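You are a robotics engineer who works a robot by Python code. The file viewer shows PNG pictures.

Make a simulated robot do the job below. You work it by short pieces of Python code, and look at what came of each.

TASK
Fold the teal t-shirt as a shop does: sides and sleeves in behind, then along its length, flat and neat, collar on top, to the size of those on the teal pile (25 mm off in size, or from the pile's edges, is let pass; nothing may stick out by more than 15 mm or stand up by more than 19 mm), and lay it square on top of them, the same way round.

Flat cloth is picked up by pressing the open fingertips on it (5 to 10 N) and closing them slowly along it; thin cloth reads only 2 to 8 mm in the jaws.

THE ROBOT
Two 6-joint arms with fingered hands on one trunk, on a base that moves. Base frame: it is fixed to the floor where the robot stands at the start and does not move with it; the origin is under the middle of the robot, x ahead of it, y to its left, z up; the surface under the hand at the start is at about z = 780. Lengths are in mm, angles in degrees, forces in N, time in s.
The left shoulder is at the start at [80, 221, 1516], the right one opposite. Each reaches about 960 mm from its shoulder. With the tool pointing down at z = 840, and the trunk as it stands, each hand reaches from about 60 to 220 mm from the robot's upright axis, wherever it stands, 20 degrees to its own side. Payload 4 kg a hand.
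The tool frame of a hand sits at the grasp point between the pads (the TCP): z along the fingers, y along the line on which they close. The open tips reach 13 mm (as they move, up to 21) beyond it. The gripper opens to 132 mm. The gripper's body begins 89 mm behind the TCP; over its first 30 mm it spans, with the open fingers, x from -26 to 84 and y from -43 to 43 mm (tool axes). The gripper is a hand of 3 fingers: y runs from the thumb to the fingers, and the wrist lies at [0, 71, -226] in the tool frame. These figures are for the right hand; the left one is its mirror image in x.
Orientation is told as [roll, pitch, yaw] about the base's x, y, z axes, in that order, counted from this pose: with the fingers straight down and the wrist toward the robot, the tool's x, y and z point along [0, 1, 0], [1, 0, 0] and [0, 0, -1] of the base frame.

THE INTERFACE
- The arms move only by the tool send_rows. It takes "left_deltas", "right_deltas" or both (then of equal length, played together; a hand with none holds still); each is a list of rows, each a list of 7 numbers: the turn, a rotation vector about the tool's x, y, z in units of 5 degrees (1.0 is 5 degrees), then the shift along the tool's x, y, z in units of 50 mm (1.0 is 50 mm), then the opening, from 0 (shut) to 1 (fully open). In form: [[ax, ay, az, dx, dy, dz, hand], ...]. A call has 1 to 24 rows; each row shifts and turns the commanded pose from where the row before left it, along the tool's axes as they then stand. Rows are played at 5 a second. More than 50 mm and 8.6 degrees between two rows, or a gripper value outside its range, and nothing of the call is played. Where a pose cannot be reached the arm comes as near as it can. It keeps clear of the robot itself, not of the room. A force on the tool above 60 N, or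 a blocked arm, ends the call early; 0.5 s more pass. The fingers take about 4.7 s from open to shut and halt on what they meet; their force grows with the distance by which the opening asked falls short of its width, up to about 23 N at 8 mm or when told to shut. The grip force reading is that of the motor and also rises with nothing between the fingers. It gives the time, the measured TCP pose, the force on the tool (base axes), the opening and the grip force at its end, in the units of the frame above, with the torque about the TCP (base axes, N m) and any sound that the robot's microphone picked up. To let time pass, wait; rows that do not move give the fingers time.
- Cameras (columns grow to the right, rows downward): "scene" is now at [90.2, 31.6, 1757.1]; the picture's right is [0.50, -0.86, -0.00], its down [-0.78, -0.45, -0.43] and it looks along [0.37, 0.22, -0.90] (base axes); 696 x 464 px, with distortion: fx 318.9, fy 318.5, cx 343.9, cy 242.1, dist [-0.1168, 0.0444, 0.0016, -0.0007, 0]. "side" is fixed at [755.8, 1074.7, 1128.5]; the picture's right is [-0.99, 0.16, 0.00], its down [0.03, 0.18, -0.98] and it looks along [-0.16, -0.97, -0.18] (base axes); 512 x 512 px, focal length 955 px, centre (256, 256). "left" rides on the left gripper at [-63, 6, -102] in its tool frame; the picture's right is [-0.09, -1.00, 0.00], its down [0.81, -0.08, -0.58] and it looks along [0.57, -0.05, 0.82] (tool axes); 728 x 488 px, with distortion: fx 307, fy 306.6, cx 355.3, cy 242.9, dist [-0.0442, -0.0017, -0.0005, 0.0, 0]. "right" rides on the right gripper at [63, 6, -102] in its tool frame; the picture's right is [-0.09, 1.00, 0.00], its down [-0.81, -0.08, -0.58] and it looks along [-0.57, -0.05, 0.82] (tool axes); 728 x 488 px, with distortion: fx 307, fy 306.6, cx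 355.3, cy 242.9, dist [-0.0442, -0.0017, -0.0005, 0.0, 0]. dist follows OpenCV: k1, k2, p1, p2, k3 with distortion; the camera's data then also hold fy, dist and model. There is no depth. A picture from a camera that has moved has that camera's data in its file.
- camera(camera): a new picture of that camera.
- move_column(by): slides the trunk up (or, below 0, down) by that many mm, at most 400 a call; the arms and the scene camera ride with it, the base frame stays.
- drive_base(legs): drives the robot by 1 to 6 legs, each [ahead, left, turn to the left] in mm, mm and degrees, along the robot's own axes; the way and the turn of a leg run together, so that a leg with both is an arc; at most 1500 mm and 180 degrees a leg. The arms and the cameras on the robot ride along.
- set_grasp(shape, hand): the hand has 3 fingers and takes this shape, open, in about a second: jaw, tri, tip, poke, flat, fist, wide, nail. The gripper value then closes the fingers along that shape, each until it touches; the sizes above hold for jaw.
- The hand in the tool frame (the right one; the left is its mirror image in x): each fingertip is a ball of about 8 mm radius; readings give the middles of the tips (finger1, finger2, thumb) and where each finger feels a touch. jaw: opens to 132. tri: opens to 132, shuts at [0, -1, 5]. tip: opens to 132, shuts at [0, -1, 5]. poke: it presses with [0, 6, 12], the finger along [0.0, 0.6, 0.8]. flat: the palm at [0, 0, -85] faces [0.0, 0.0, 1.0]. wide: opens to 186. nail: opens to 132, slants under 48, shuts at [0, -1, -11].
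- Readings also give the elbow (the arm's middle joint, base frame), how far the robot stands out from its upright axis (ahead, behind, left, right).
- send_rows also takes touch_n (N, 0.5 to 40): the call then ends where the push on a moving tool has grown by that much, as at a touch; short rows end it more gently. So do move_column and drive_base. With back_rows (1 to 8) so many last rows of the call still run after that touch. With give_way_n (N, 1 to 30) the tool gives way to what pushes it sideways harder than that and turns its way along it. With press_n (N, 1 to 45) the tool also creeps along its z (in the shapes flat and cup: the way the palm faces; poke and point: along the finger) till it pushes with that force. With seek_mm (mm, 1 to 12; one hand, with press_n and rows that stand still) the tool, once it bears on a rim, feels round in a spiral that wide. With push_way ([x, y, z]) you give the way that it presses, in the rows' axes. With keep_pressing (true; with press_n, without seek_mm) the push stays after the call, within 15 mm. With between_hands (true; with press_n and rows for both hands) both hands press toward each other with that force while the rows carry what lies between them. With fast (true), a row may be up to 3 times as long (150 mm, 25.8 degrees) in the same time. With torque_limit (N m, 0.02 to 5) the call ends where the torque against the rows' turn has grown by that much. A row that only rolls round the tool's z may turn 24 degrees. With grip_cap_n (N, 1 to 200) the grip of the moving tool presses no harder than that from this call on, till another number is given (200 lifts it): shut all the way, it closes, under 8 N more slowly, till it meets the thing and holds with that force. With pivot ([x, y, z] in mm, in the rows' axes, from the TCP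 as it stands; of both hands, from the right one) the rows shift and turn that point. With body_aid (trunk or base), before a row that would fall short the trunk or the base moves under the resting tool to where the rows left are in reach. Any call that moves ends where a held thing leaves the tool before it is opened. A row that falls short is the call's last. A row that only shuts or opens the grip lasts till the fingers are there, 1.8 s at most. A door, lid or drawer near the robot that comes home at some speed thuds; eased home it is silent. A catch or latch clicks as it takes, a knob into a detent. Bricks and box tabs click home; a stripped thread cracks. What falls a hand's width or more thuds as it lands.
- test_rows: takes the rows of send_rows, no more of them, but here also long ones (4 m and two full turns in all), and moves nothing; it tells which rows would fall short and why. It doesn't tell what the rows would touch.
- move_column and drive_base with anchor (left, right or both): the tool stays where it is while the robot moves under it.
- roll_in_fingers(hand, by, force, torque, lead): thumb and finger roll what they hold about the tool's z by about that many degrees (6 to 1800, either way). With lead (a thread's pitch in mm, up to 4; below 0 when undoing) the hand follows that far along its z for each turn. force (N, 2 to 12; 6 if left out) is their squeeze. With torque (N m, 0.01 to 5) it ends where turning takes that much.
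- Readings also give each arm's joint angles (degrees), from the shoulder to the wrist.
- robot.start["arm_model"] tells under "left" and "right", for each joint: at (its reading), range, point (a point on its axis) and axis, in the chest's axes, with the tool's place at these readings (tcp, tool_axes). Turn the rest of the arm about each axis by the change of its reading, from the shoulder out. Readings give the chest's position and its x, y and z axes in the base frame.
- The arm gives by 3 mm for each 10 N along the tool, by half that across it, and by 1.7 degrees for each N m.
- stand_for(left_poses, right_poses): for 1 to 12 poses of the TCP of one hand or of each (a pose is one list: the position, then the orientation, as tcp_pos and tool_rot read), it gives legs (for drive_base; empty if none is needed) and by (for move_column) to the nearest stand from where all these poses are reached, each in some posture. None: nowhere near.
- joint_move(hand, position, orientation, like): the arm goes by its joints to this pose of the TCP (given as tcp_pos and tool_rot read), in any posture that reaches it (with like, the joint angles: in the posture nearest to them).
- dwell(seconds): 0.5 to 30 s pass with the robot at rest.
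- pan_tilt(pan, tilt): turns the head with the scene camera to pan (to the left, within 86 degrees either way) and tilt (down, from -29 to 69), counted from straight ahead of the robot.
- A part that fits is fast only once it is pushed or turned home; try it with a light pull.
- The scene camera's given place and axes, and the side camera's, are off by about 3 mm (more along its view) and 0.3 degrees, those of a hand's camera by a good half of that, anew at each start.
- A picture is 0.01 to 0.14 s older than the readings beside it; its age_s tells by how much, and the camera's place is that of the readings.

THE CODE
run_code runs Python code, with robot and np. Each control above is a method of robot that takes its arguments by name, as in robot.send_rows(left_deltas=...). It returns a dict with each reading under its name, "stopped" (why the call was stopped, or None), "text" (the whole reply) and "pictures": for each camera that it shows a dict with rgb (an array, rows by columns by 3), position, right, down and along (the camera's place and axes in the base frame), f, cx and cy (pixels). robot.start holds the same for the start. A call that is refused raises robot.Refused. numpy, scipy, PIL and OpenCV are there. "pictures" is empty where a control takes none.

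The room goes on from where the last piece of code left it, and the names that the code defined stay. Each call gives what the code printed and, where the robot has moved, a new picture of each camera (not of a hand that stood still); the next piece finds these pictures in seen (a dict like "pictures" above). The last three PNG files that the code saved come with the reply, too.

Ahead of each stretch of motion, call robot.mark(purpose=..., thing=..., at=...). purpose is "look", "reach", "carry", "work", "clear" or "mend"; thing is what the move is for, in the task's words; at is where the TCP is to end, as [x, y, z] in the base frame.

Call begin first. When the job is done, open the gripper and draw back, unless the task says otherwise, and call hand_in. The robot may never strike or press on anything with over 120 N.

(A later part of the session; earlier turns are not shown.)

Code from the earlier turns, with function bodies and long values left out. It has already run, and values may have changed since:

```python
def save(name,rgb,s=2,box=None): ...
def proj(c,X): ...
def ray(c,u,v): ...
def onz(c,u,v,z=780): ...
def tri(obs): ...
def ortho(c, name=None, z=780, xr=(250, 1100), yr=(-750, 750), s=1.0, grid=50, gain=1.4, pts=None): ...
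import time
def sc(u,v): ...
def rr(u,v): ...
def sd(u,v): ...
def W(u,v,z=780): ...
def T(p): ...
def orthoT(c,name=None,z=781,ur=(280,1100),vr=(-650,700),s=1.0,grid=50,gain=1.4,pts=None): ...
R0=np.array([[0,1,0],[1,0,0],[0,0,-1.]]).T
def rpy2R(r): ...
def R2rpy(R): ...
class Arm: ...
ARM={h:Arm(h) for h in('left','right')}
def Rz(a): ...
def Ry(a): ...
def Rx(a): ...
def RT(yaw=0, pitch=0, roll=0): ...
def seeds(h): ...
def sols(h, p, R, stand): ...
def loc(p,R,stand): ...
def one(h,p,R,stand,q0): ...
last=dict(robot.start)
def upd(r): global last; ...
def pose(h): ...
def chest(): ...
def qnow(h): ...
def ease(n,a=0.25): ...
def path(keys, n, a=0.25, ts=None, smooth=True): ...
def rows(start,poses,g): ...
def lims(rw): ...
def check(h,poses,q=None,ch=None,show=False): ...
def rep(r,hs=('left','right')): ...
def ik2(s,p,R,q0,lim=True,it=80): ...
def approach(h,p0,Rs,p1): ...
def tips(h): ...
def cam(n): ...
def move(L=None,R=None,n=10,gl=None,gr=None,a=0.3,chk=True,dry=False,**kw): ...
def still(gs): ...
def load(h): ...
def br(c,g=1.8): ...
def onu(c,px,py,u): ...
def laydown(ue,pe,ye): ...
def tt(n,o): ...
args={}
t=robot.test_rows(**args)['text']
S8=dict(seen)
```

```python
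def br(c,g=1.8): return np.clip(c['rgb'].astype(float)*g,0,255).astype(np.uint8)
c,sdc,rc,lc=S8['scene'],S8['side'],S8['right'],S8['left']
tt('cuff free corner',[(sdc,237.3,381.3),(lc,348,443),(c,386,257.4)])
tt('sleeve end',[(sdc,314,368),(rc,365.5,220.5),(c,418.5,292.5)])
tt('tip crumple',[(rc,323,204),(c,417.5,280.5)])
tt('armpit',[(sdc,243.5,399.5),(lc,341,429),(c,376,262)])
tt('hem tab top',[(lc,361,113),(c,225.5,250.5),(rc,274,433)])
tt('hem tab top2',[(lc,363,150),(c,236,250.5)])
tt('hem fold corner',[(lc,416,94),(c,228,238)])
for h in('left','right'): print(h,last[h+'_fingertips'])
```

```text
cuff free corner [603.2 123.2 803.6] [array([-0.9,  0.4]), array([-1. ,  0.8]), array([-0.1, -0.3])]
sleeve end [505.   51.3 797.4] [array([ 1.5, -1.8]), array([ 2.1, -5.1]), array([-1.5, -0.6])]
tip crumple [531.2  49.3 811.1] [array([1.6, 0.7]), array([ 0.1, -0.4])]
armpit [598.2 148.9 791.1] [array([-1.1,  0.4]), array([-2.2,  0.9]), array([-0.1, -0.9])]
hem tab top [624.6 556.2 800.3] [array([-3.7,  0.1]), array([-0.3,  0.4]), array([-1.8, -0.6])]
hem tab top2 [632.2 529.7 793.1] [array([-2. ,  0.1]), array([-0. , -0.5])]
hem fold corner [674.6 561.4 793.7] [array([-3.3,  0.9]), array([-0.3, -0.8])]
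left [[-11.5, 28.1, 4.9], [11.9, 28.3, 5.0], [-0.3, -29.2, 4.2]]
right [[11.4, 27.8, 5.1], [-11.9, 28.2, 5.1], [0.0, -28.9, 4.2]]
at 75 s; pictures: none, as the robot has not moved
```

```python
robot.mark(purpose="mend",thing="teal t-shirt",at=[float(x) for x in W(604,60,806)])
move(L=[((640,535,868),RT(174,-18)),((676,535,838),RT(174,-10)),((676,535,809),RT(174,-10))],
     R=[((555,35,868),RT(-145,-14)),((604,60,838),RT(-128,0)),((604,60,807),RT(-128,0))],n=14,gl=.30,gr=np.minimum(.555,.30+.04*np.arange(1,15)))
print(tips('left'),tips('right'))
save('b.png',br(cam('side')),4,(120,290,470,512))
```

```text
left err 0.0 margin 8.7 max dq 4.4 end q [ 12.  10. 105.  14. -67. 162.]
  lims (np.float64(2.5), np.float64(17.0))
right err 0.0 margin 3.3 max dq 8.8 end q [  1.   9. 109.  31. -91. 135.]
  lims (np.float64(5.4), np.float64(18.4))
t 77.9 stopped: None
  left uvz [676.3 535.1 807.8] toolz [ 17.  -0. -99.] tooly [-98.  10. -17.] F [ 0.9  0.6 -1.7] w 38.9 gf 0.1 q [ 12.  10. 105.  14. -67. 162.]
  right uvz [604.1  60.  806.5] toolz [  -0.    0. -100.] tooly [-62. -79.   0.] F [ 0.1 -0.2  0.1] w 73.0 gf 0.1 q [  1.   9. 110.  31. -91. 135.]
[array([650.8, 549.4, 798.3]), array([648.2, 526.2, 797.9]), array([705.7, 532.4, 808.6])] [array([586.1,  18.4, 801.4]), array([567.3,  33. , 801.8]), array([632.3,  95.9, 802.5])]
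at 78 s; pictures: scene, right, left, side, b.png
```

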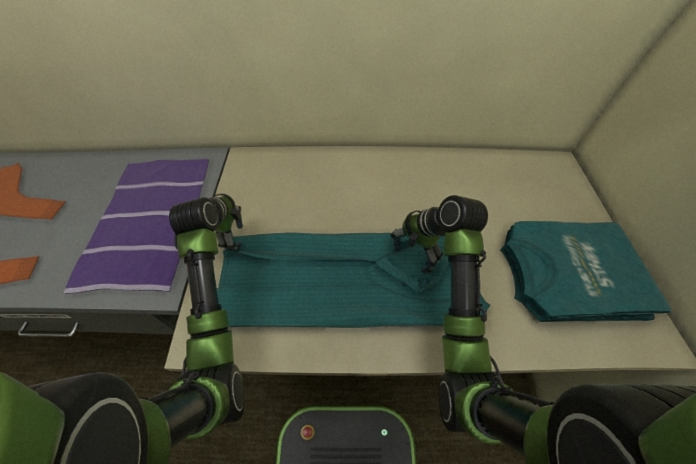

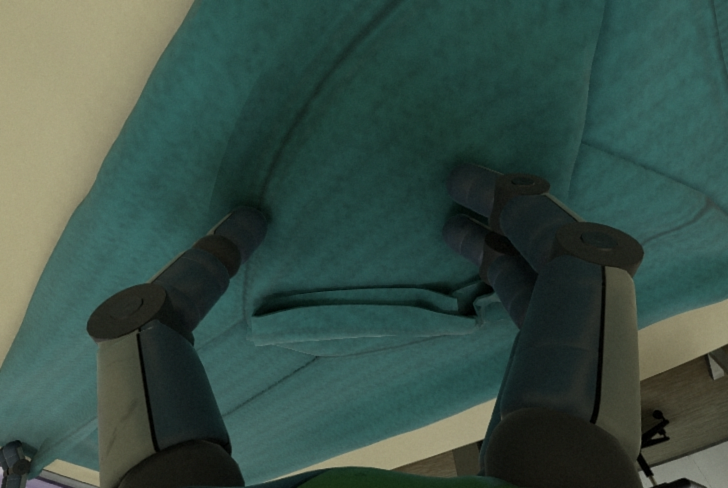

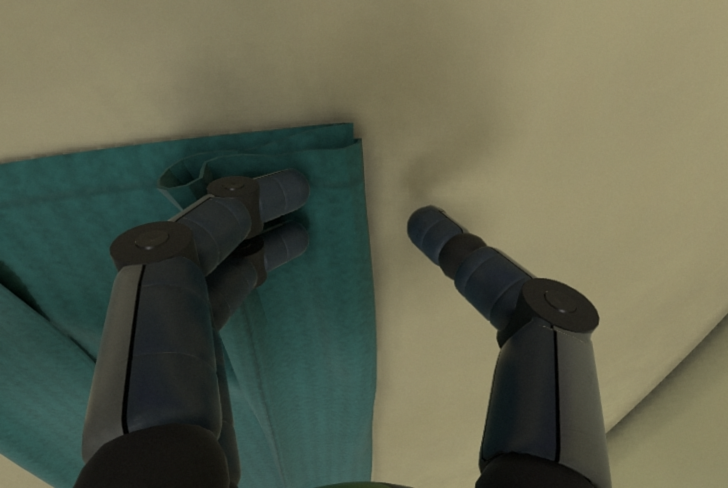

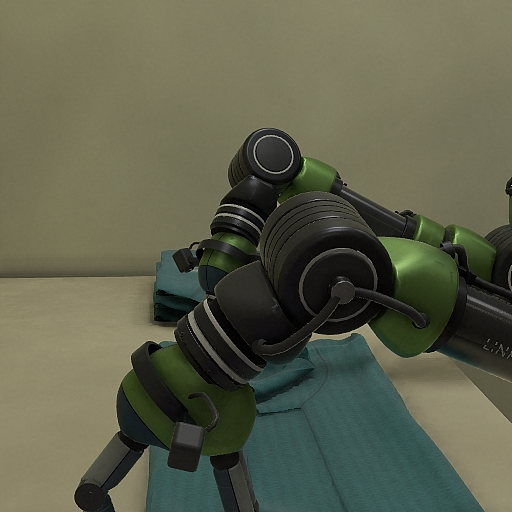

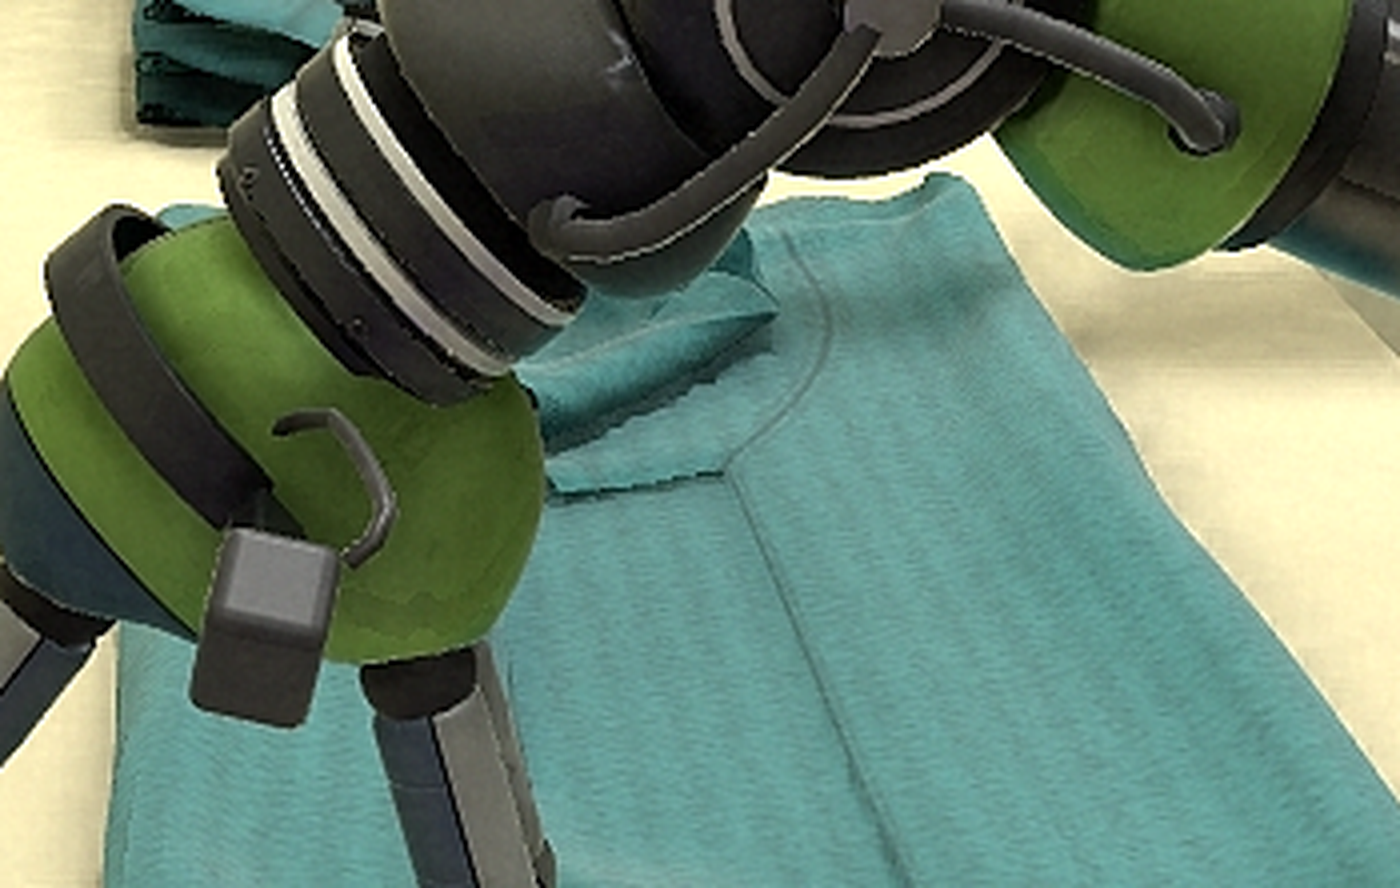

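```python
move(L=[((636,535,808),RT(174,-10))],R=[((550,86,807),RT(-128,0))],n=7,gl=.30,gr=.555,a=.15)
orthoT(cam('scene'),'a.png',z=792,ur=(350,750),vr=(-200,650),s=1.6)
```

```text
left err 0.0 margin 9.8 max dq 1.2 end q [ 13.   5. 112.  15. -69. 161.]
  lims (np.float64(0.0), np.float64(6.5))
right err 0.0 margin 23.3 max dq 1.6 end q [ -3.   1. 119.  29. -91. 139.]
  lims (np.float64(0.0), np.float64(9.6))
t 79.9 stopped: None
  left uvz [636.  534.5 807.9] toolz [ 17.  -0. -99.] tooly [-98.  10. -17.] F [ 1.3  0.4 -1.7] w 38.9 gf 0.1 q [ 13.   4. 112.  15. -69. 162.]
  right uvz [549.7  85.4 806.6] toolz [  -0.    0. -100.] tooly [-62. -79.   0.] F [ 0.3 -0.1 -0.1] w 73.0 gf 0.2 q [ -3.   1. 119.  29. -91. 139.]
at 80 s; pictures: scene, right, left, side, a.png
```

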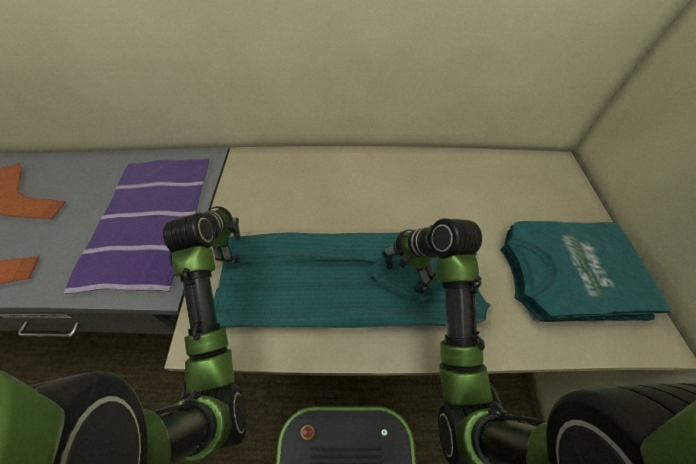

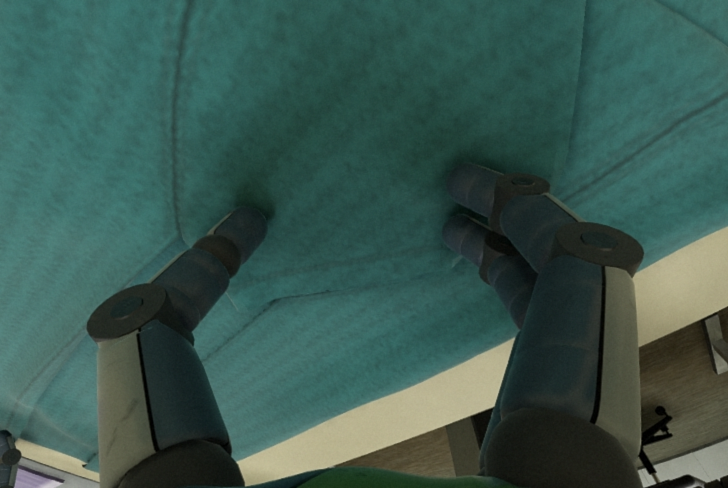

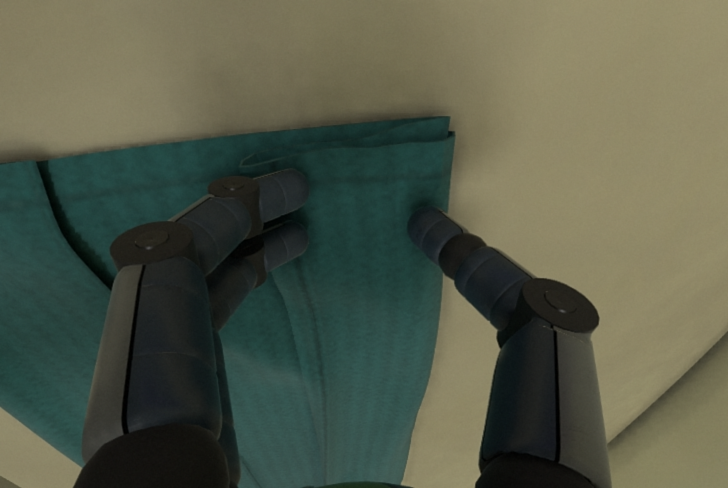

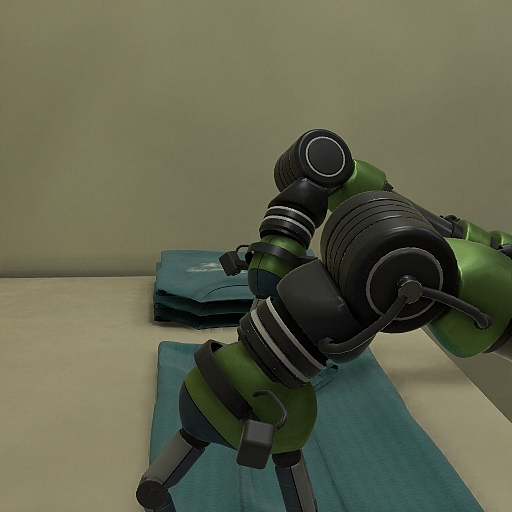

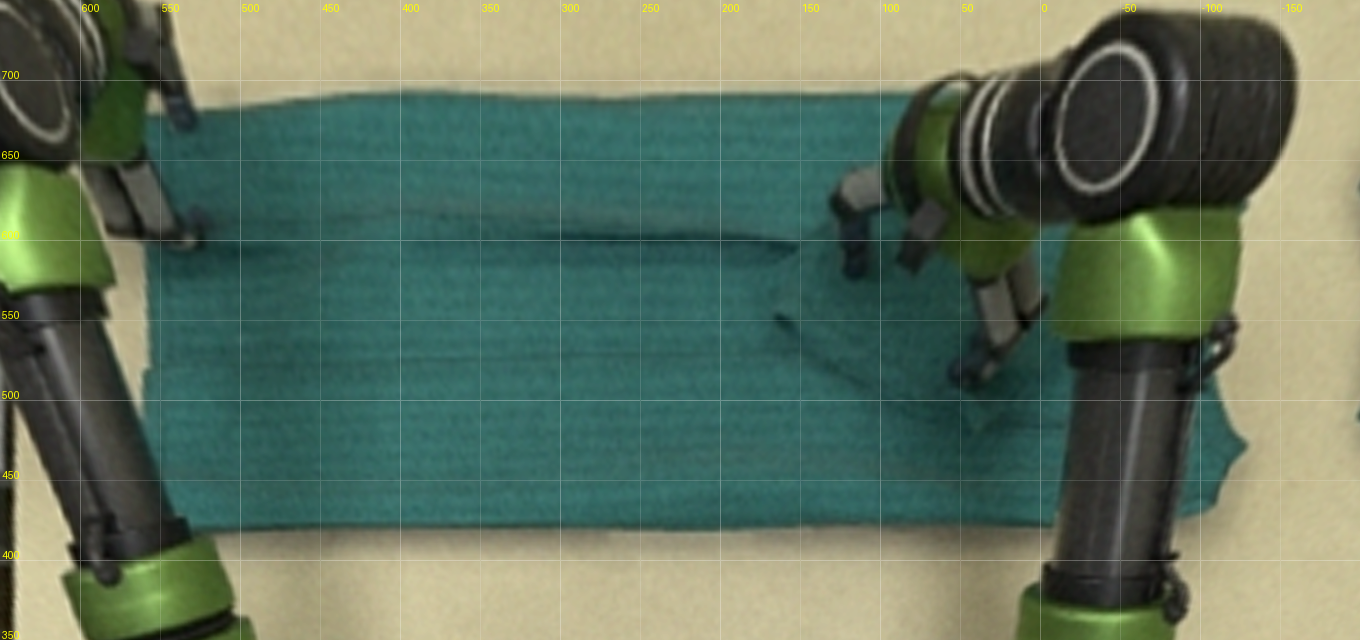

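```python
def RV(tilt=0,yaw=90): return RT(yaw,0,tilt)   # tilt>0: tips toward +v
def segd(a,b,c,d):
    t=np.linspace(0,1,15)[:,None]; A=a+(b-a)*t;B=c+(d-c)*t
    return np.linalg.norm(A[:,None]-B[None],axis=2).min()
def caps(h,q,stand):
    C=Rz(stand[2]);o=np.array([stand[0],stand[1],stand[3]])+C@[10,0,-3]
    p,R,ax,pts=ARM[h].fk(q); f=lambda x:C@x+o
    sgn=1 if h=='right' else -1
    wr=pts[4]
    return [(f(pts[1]),f(pts[2]),60),(f(pts[2]),f(wr),50),(f(wr-ax[4]*25),f(wr+ax[4]*25),52),(f(wr),f(p+R@[0,0,-115]),48),(f(p+R@[0,0,-60]),f(p),30),(f(p+R@[sgn*70,6,-108]),f(p+R@[sgn*70,6,-108]),22)]
def clear(ql,qr,stand):
    A,B=caps('left',ql,stand),caps('right',qr,stand)
    d=min(segd(a[0],a[1],b[0],b[1])-a[2]-b[2] for a in A for b in B)
    wall=min(min(c[0][1],c[1][1])-c[2] for c in A+B)+632
    return d,wall
QS={'left':[0,30,70,40,-85,80],'right':[0,30,70,-40,-85,-80]}
def pair(v,z,tilt,stand,uf=640,un=465,q=None):
    out=[]
    for h,u in(('left',uf),('right',un)):
        qq,e=one(h,(u,v,z),RV(tilt),stand,QS[h] if q is None else q[h]); out.append((qq,e,ARM[h].margin(qq).min()))
    d,w=clear(out[0][0],out[1][0],stand)
    return out,d,w
for psi,u0,zc in[(-30,20,1350),(-45,20,1350),(-45,20,1450),(-60,20,1350)]:
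    print('psi',psi,u0,zc)
    for z,tilt in[(795,0),(800,-35),(820,40),(1085,10),(1085,-15),(1220,-20),(1220,-40)]:
        s=''
        for rel in range(100,-701,-100):
            o,d,w=pair(rel,z,tilt,(u0,0,psi,zc))
            ok=o[0][1]<1 and o[1][1]<1
            s+=('%4d/%-4d'%(min(o[0][2],o[1][2]),d) if ok else '   %s%s    '%('L' if o[0][1]>1 else ' ','R' if o[1][1]>1 else ' '))
        print('  z',z,'tilt %3d'%tilt,s)
```

```text
psi -30 20 1350
  z 795 tilt   0    9/-92    3/-82    4/-50    9/-21   16/0      L        L        L        L     
  z 800 tilt -35     R        R        R       3/-37   12/-8    23/15     L        L        L     
  z 820 tilt  40   10/-56   13/-33   12/-12   12/5      L        L        L        LR       LR    
  z 1085 tilt  10    LR       LR       LR       LR        R        R       LR       L        L     
  z 1085 tilt -15    LR       LR        R        R        R       1/9      9/12     L        L     
  z 1220 tilt -20    LR       LR        R        R        R        R       5/16     L        L     
  z 1220 tilt -40     R        R        R       0/17     7/16    14/15    20/15    25/17     L     
psi -45 20 1350
  z 795 tilt   0     R      11/-87   11/-65   15/-32   21/-7    29/12     L        L        LR    
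  z 800 tilt -35     R        R        R      10/-54   17/-19   26/7     36/26     L        LR    
  z 820 tilt  40    8/-65    9/-42   12/-18   17/-1    19/15     L        LR       LR       LR    
  z 1085 tilt  10    LR       LR       LR       LR        R        R       2/18     L        L     
  z 1085 tilt -15    LR       LR        R        R        R       6/14    13/16    22/20     L     
  z 1220 tilt -20    LR       LR       LR        R        R       2/26     9/23    16/21     L     
  z 1220 tilt -40     R        R        R       2/13     9/22    16/21    23/21    29/22    10/27  
psi -45 20 1450
  z 795 tilt   0     R        R      25/-43   31/-12   36/12     L        L        LR       LR    
  z 800 tilt -35     R        R        R        R        R        R       LR       LR       LR    
  z 820 tilt  40   24/-72   26/-43   29/-14   35/9      L        LR       LR       LR       LR    
  z 1085 tilt  10    LR       LR       LR        R        R       4/12    12/19     L        L     
  z 1085 tilt -15    L         R        R        R       4/-4    12/4     21/13    21/26     L     
  z 1220 tilt -20    LR       LR        R        R       0/16     6/16    14/17    22/20     L     
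  z 1220 tilt -40    LR        R        R       1/-1     9/2     17/8     25/14    34/20     L     
psi -60 20 1350
  z 795 tilt   0     R        R      20/-83   23/-49   29/-18   37/4     10/25     LR       LR    
  z 800 tilt -35    LR        R        R        R      10/-37   18/-6      R        R       LR    
  z 820 tilt  40    7/-87    8/-56   10/-30   13/-9    20/6      LR       LR       LR       LR    
  z 1085 tilt  10    LR       LR       LR       LR       LR       2/22    11/21    14/24     LR    
  z 1085 tilt -15    LR       LR       LR        R       4/15    11/17    19/18    25/21     L     
  z 1220 tilt -20    LR       LR       LR       LR       1/32     7/32    15/28    19/26    28/26  
  z 1220 tilt -40    LR        R        R       5/-35   12/17    16/26    19/25    23/25    30/28
at 80 s; pictures: none, as the robot has not moved
```

```python
QS={'left':[0,30,70,40,-85,80],'right':[0,30,70,40,-85,80]}
def pair(v,z,tilt,stand,uf=650,un=458,yl=90,yr=-90,tr=None):
    out=[]
    for h,u,y,t in(('left',uf,yl,tilt),('right',un,yr,tilt if tr is None else tr)):
        qq,e=one(h,(u,v,z),RV(t,y),stand,QS[h]); out.append((qq,e,ARM[h].margin(qq).min()))
    d,w=clear(out[0][0],out[1][0],stand)
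    return out,d,w
def table(psi,u0,zc,cases,**kw):
    print('psi',psi,u0,zc,kw,' rel',list(range(100,-701,-100)))
    for z,tilt in cases:
        s=''
        for rel in range(100,-701,-100):
            o,d,w=pair(rel,z,tilt,(u0,0,psi,zc),**kw)
            ok=o[0][1]<1 and o[1][1]<1
            s+=('%4d/%-4d'%(min(o[0][2],o[1][2]),d) if ok else '   %s%s    '%('L' if o[0][1]>1 else ' ','R' if o[1][1]>1 else ' '))
        print('  z',z,'tilt %3d'%tilt,s)
cases=[(795,0),(800,-15),(820,35),(860,-15),(1085,10),(1085,-20),(1220,-30),(1220,-50)]
for psi,u0,zc in[(-25,20,1400),(-40,20,1400),(-40,20,1480),(-55,20,1400)]: table(psi,u0,zc,cases)
```

```text
psi -25 20 1400 {}  rel [100, 0, -100, -200, -300, -400, -500, -600, -700]
  z 795 tilt   0   21/18    30/52    27/52    19/52    12/52     L        L        LR       LR    
  z 800 tilt -15   18/-11   29/31    26/52    20/52    15/52     L        L        L        LR    
  z 820 tilt  35   20/42    23/52    20/52     L        L        L        LR       LR       LR    
  z 860 tilt -15   13/-7    23/32    17/52    12/52     7/52     3/52     L        L        LR    
  z 1085 tilt  10    L        L        LR        R        R        R       LR       LR       LR    
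  z 1085 tilt -20    L         R        R        R        R        R        R       LR       LR    
  z 1220 tilt -30     R        R        R        R        R        R        R       LR       LR    
  z 1220 tilt -50     R        R        R        R        R        R        R        R       LR    
psi -40 20 1400 {}  rel [100, 0, -100, -200, -300, -400, -500, -600, -700]
  z 795 tilt   0   16/-5    25/39    29/52    22/52    17/52    14/52     LR       LR       LR    
  z 800 tilt -15   12/-36   22/11    29/52    23/52    19/52    18/52     L        LR       LR    
  z 820 tilt  35   17/28    19/49    21/52    12/52     LR       LR       LR       LR       LR    
  z 860 tilt -15    6/-34   17/10    20/51    14/52    10/52     8/52     L        L        LR    
  z 1085 tilt  10    L        L        L         R        R        R       LR       LR       LR    
  z 1085 tilt -20    L         R        R        R        R        R        R        R       LR    
  z 1220 tilt -30    LR        R        R        R        R        R        R        R       LR    
  z 1220 tilt -50     R        R        R        R        R        R        R        R       LR    
psi -40 20 1480 {}  rel [100, 0, -100, -200, -300, -400, -500, -600, -700]
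  z 795 tilt   0     R      33/42    42/52    35/52    28/52     LR       LR       LR       LR    
  z 800 tilt -15     R      28/8     42/49    37/52    34/52     L        LR       LR       LR    
  z 820 tilt  35     R        R        R        R       LR       LR       LR       LR       LR    
  z 860 tilt -15   14/-40   24/8     32/51    27/52    23/52    21/52     L        LR       LR    
  z 1085 tilt  10    L        L        3/26     0/52      R        R       LR       LR       LR    
  z 1085 tilt -20    L        6/-5     0/36      R        R        R        R       LR       L     
  z 1220 tilt -30    LR        R        R        R        R        R        R        R       LR    
  z 1220 tilt -50     R        R        R        R        R        R        R        R       LR    
psi -55 20 1400 {}  rel [100, 0, -100, -200, -300, -400, -500, -600, -700]
  z 795 tilt   0   10/-36   19/14    28/52    26/52    24/52      R       LR       LR       LR    
  z 800 tilt -15     R      15/-17   27/30    28/52    26/52    28/52      R       LR       LR    
  z 820 tilt  35     R      17/35      R        R        R       LR       LR       LR       LR    
  z 860 tilt -15    0/-64   10/-17   21/29    18/52    15/52    16/52    20/52     LR       LR    
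  z 1085 tilt  10    L        L        L        LR        R        R        R       LR       LR    
  z 1085 tilt -20    L        L         R        R        R        R        R        R       LR    
  z 1220 tilt -30    LR       LR        R        R        R        R        R        R        R    
  z 1220 tilt -50    1/-90     R        R        R        R        R        R        R       3/52
at 80 s; pictures: none, as the robot has not moved
```

```python
def RW(tilt=0,yaw=90,fwd=0): return Rx(tilt)@Ry(-fwd)@Rz(yaw)@R0   # fwd: lean about the closing axis, tips toward +u
def best(h,u,v,z,tilt,stand,yaw):
    for fwd in (0,8,16,24,32,40,48):
        qq,e=one(h,(u,v,z),RW(tilt,yaw,fwd),stand,QS[h])
        if e<1 and ARM[h].margin(qq).min()>4: return fwd,qq
    return None,qq
def route(keys,stand,uf=648,un=460):
    s=''
    for v,z,tl,tr in keys:
        fl,ql=best('left',uf,v,z,tl,stand,90); fr,qr=best('right',un,v,z,tr,stand,-90)
        d,w=clear(ql,qr,stand); s+=' | %s %s d%d'%(fl,fr,d)
    return s
hem=[(523,796,0,0),(400,935,0,0),(240,1040,0,0),(90,950,5,5),(-45,825,10,10)]
t0=time.time()
for psi in(-15,-30):
  for u0 in(60,110):
    for v0 in(380,430):
      for zc in(1380,1450):
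        print(psi,u0,v0,zc,route(hem,(u0,v0,psi,zc)))
print(time.time()-t0)
```

```text
-15 60 380 1380  | 0 0 d11 | 0 0 d18 | 0 24 d80 | 0 32 d116 | None 32 d17
-15 60 380 1450  | 0 0 d15 | 0 0 d35 | 0 16 d79 | 0 16 d80 | None 16 d9
-15 60 430 1380  | 0 0 d29 | 0 0 d37 | 0 None d117 | 0 40 d127 | None 40 d46
-15 60 430 1450  | 0 0 d35 | 0 0 d48 | 0 16 d80 | 0 24 d98 | None 24 d38
-15 110 380 1380  | 0 0 d6 | 0 0 d20 | 0 None d108 | 0 32 d116 | None 48 d20
-15 110 380 1450  | 0 0 d13 | 0 0 d35 | 0 16 d80 | 0 24 d98 | None 32 d31
-15 110 430 1380  | 0 0 d27 | 0 0 d40 | 0 None d114 | 0 48 d127 | None None d54
-15 110 430 1450  | 0 0 d37 | 0 0 d48 | 0 16 d80 | 0 32 d116 | None 40 d59
-30 60 380 1380  | 0 0 d-9 | 0 0 d2 | 0 24 d75 | 0 24 d98 | 16 24 d60
-30 60 380 1450  | 0 0 d-9 | 0 0 d18 | 0 8 d63 | 0 16 d80 | None 0 d-28
-30 60 430 1380  | 0 0 d10 | 0 0 d22 | 0 24 d86 | 0 32 d116 | None 24 d1
-30 60 430 1450  | 0 0 d14 | 0 0 d38 | 0 16 d80 | 0 16 d80 | None 0 d-11
-30 110 380 1380  | 0 0 d-15 | 0 0 d4 | 0 24 d81 | 0 32 d116 | 8 32 d98
-30 110 380 1450  | 0 0 d-14 | 0 0 d19 | 0 16 d78 | 0 16 d80 | None 16 d-11
-30 110 430 1380  | 0 0 d7 | 0 0 d27 | 0 32 d101 | 0 32 d116 | None 40 d10
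-30 110 430 1450  | 0 0 d14 | 0 0 d41 | 0 16 d80 | 0 24 d98 | None 16 d7
6.974703311920166
at 80 s; pictures: none, as the robot has not moved
```

```python
h1=[(523,796,0,0),(400,935,0,0),(240,1055,0,0)]
h2=[(240,1055,0,0),(90,955,15,15),(-45,825,25,25)]
t1=[(205,800,-15,-15),(60,980,-15,-15),(-100,1130,-15,-15),(-100,1215,-15,-15)]
t2=[(-150,1215,-15,-15),(-330,1070,-15,-15),(-450,950,-15,-15),(-535,862,-5,-15)]
for psi in(-20,-30):
  for u0 in(50,90):
    for zc in(1440,1490):
        print(psi,u0,zc,'\n   h1',route(h1,(u0,490,psi,zc)),'\n   h2',route(h2,(u0,200,psi,zc)),'\n   t1',route(t1,(u0,200,psi,zc)),'\n   t2',route(t2,(u0,-210,psi,zc),658,470))
```

```text
-20 50 1440 
   h1  | 0 0 d48 | 0 0 d48 | 0 32 d112 
   h2  | 8 0 d-2 | 0 0 d48 | 8 0 d32 
   t1  | 0 0 d34 | 0 8 d63 | 0 None d127 | 0 None d114 
   t2  | 24 40 d32 | 0 24 d78 | 0 8 d63 | 0 0 d48
-20 50 1490 
   h1  | 0 0 d48 | 0 0 d48 | 0 24 d98 
   h2  | 0 0 d4 | 0 0 d48 | 32 0 d-19 
   t1  | 0 0 d37 | 0 0 d48 | 0 40 d128 | 0 None d128 
   t2  | 16 32 d25 | 0 16 d73 | 0 0 d48 | 8 0 d32
-20 90 1440 
   h1  | 0 0 d48 | 0 0 d48 | 0 32 d115 
   h2  | 8 0 d0 | 0 0 d48 | 0 0 d48 
   t1  | 0 0 d37 | 0 8 d63 | 0 None d119 | 0 None d96 
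   t2  | 24 48 d11 | 0 24 d84 | 0 8 d63 | 0 0 d48
-20 90 1490 
   h1  | 0 0 d48 | 0 0 d48 | 0 24 d98 
   h2  | 0 0 d4 | 0 0 d48 | 16 0 d15 
   t1  | 0 0 d38 | 0 0 d48 | 0 None d127 | 0 None d110 
   t2  | 16 32 d21 | 0 16 d78 | 0 0 d48 | 0 0 d48
-30 50 1440 
   h1  | 0 0 d41 | 0 0 d48 | 0 24 d98 
   h2  | 16 0 d-13 | 0 0 d48 | 0 0 d48 
   t1  | 0 0 d21 | 0 8 d63 | 0 48 d128 | 0 None d127 
   t2  | 32 40 d0 | 0 24 d71 | 0 8 d63 | 0 0 d48
-30 50 1490 
   h1  | 0 0 d44 | 0 0 d48 | 0 16 d80 
   h2  | 8 0 d-7 | 0 0 d48 | 8 0 d32 
   t1  | 0 0 d23 | 0 0 d48 | 0 40 d128 | 0 48 d127 
   t2  | 24 24 d6 | 0 8 d60 | 0 0 d48 | 0 0 d48
-30 90 1440 
   h1  | 0 0 d43 | 0 0 d48 | 0 32 d113 
   h2  | 16 0 d-11 | 0 0 d48 | 0 0 d48 
   t1  | 0 0 d23 | 0 8 d63 | 0 None d128 | 0 None d116 
   t2  | None 40 d-11 | 0 24 d78 | 0 8 d63 | 0 0 d48
-30 90 1490 
   h1  | 0 0 d46 | 0 0 d48 | 0 24 d98 
   h2  | 8 0 d-6 | 0 0 d48 | 0 0 d48 
   t1  | 0 0 d23 | 0 0 d48 | 0 40 d128 | 0 None d128 
   t2  | 24 32 d-10 | 0 16 d70 | 0 0 d48 | 0 0 d48
at 80 s; pictures: none, as the robot has not moved
```

```python
robot.mark(purpose="clear",thing="teal t-shirt",at=[float(x) for x in W(520,105,850)])
move(L=[((618,535,809),RT(174,-10)),((606,535,850),RT(174,-10))],R=[((530,95,807.5),RT(-128,0)),((518,104,850),RT(-128,0))],n=7,gl=.30,gr=.5,a=.25)
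robot.mark(purpose="reach",thing="teal t-shirt",at=[float(x) for x in W(648,523,800)])
r=rep(robot.move_column(by=200)); print(chest()[0])
orthoT(cam('scene'),'a.png',z=788,ur=(350,750),vr=(-200,650),s=1.6)
save('b.png',br(cam('side')),4,(120,290,512,512))
```

```text
left err 0.0 margin 9.3 max dq 2.3 end q [ 14.   3. 122.  15. -77. 163.]
  lims (np.float64(0.1), np.float64(13.6))
right err 0.0 margin 17.8 max dq 2.3 end q [ -6.   0. 128.  28. -97. 146.]
  lims (np.float64(0.1), np.float64(14.8))
t 81.0 stopped: stopped in row 3 (right hand): the held thing left the tool; the commanded pose is now the measured one
  left uvz [619.1 534.9 809.9] toolz [ 17.   0. -98.] tooly [-98.  11. -17.] F [ 1.   0.3 -1.8] w 38.9 gf 0.1 q [ 14.   2. 115.  15. -70. 161.]
  right uvz [531.7  94.4 808.4] toolz [   1.   -0. -100.] tooly [-61. -79.  -0.] F [ 0.4  0.2 -0.3] w 61.7 gf 0.1 q [ -4.  -2. 122.  29. -91. 140.]
t 83.9 stopped: None
  left uvz [ 619.2  535.1 1008.9] toolz [ 17.   0. -99.] tooly [-98.  11. -17.] F [ 0.7  0.8 -2. ] w 38.9 gf 0.2 q [ 14.   2. 115.  15. -70. 161.]
  right uvz [ 531.8   94.6 1007.2] toolz [   0.   -0. -100.] tooly [-61. -79.  -0.] F [-0.3 -0.2 -0.3] w 65.5 gf 0.0 q [ -4.  -2. 122.  29. -90. 140.]
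[  68.2  234.4 1470.4]
at 84 s; pictures: scene, right, left, side, a.png, b.png
```

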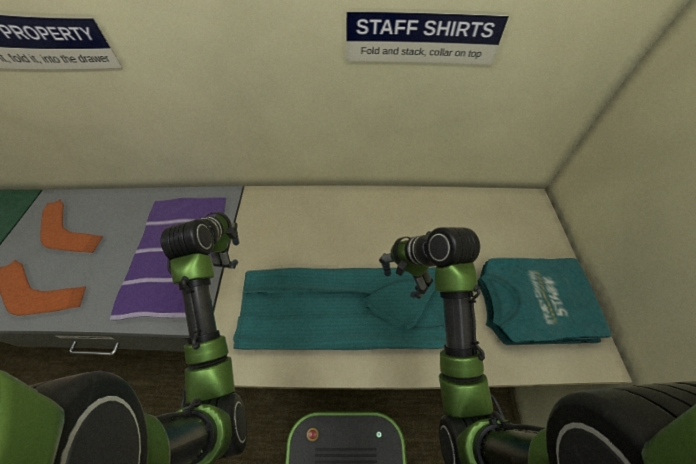

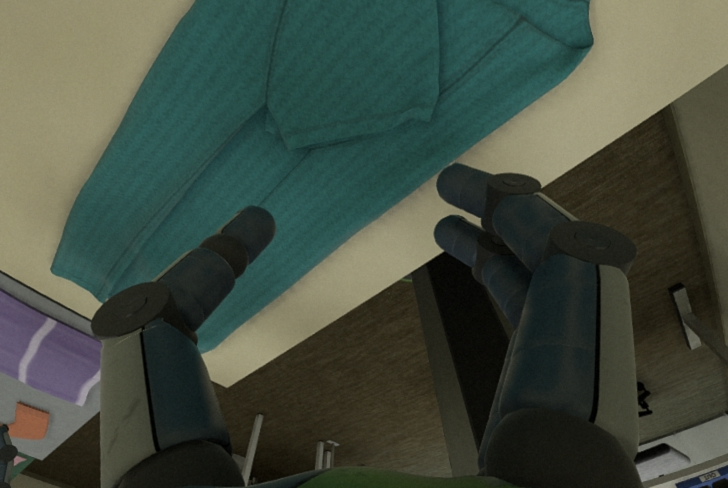

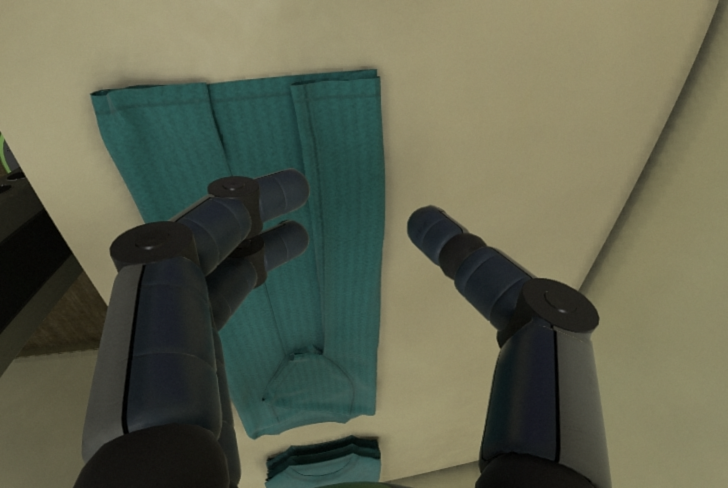

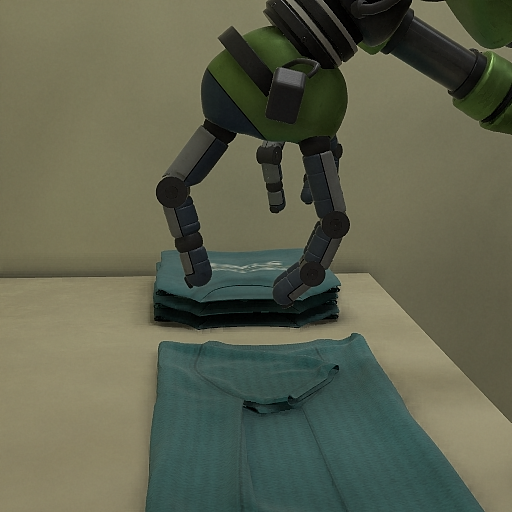

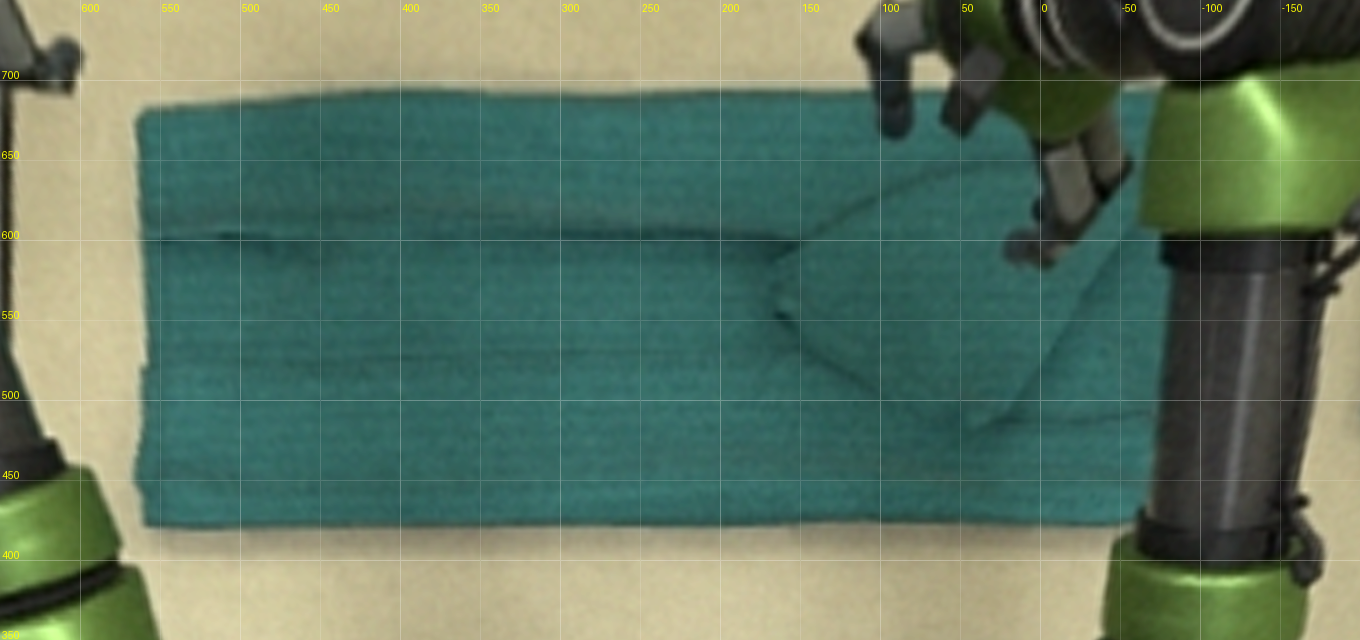

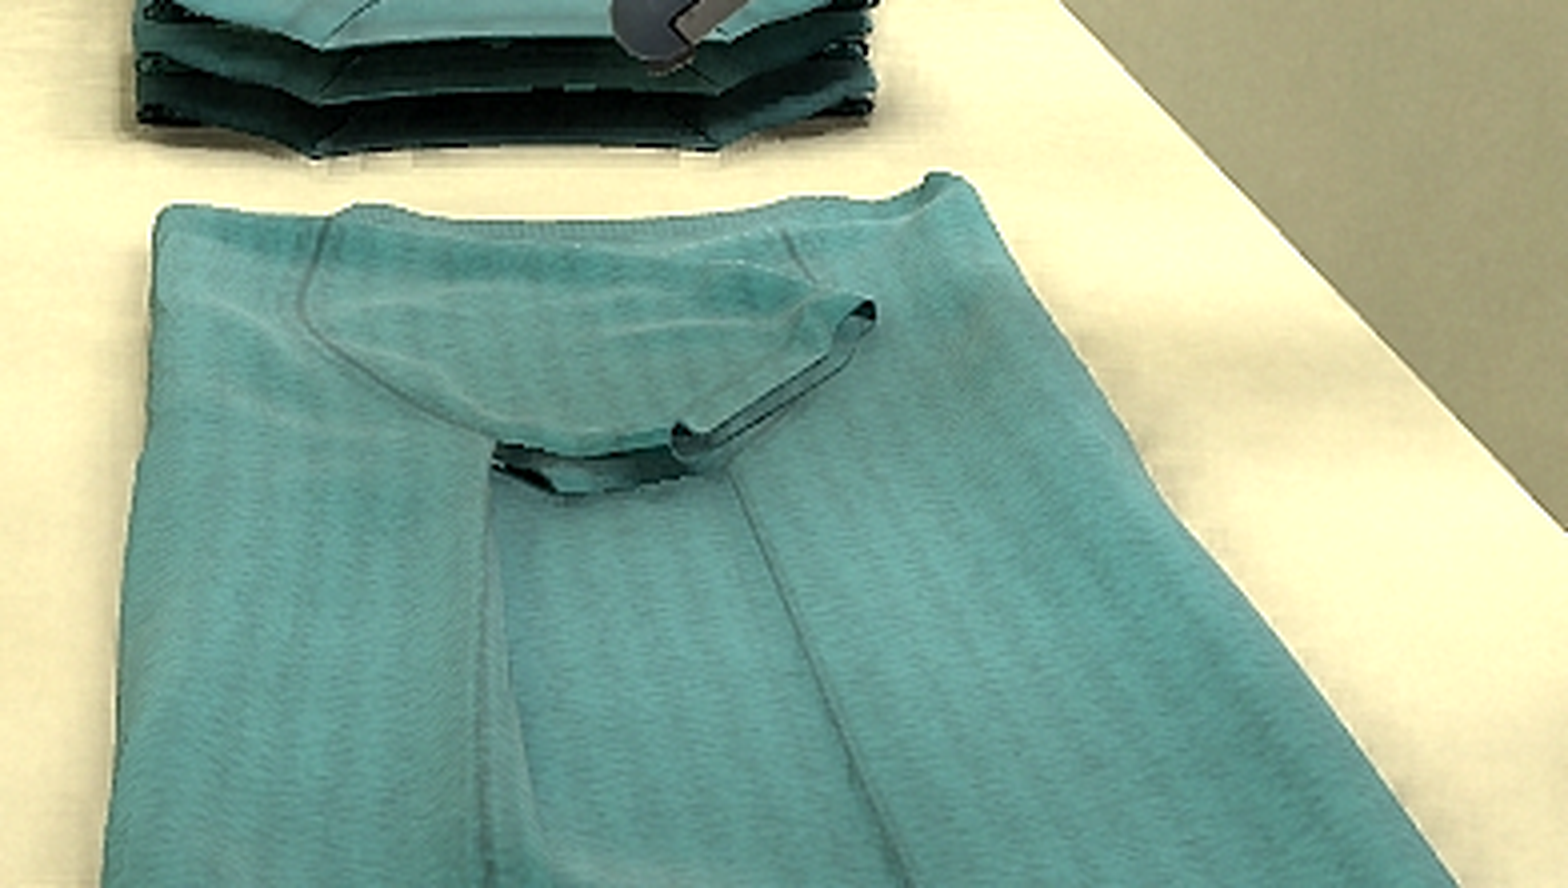

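```python
S9=dict(seen); rc=seen['right']
for p in[(261,417),(246,480),(320,443),(337,443),(678,288),(700,345),(645,400),(640,452)]: print(p,T(onz(rc,*p,0)),T(onz(rc,*p,60)))
save('a.png',br(rc,2.2),2)
orthoT(rc,'b.png',z=0,ur=(-1500,600),vr=(-700,2000),s=.45,grid=200,gain=2.5)
orthoT(seen['scene'],'c.png',z=0,ur=(-200,900),vr=(-700,2000),s=.45,grid=200,gain=2.5)
```

```text
(261, 417) [-681.  2195.1    0. ] [-612.9 2079.3   60. ]
(246, 480) [-1423.1  3463.2     0. ] [-1314.9  3278.8    60. ]
(320, 443) [-1293.7  2197.3     0. ] [-1192.5  2081.3    60. ]
(337, 443) [-1389.3  2090.5     0. ] [-1283.   1980.3    60. ]
(678, 288) [-1350.6  -465.1     0. ] [-1246.3  -437.1    60. ]
(700, 345) [-2056.6  -486.7     0. ] [-1914.2  -457.6    60. ]
(645, 400) [-2539.2   -39.7     0. ] [-2370.7   -34.7    60. ]
(640, 452) [-3691.    238.6     0. ] [-3460.3   228.5    60. ]
at 84 s; pictures: a.png, b.png, c.png
```

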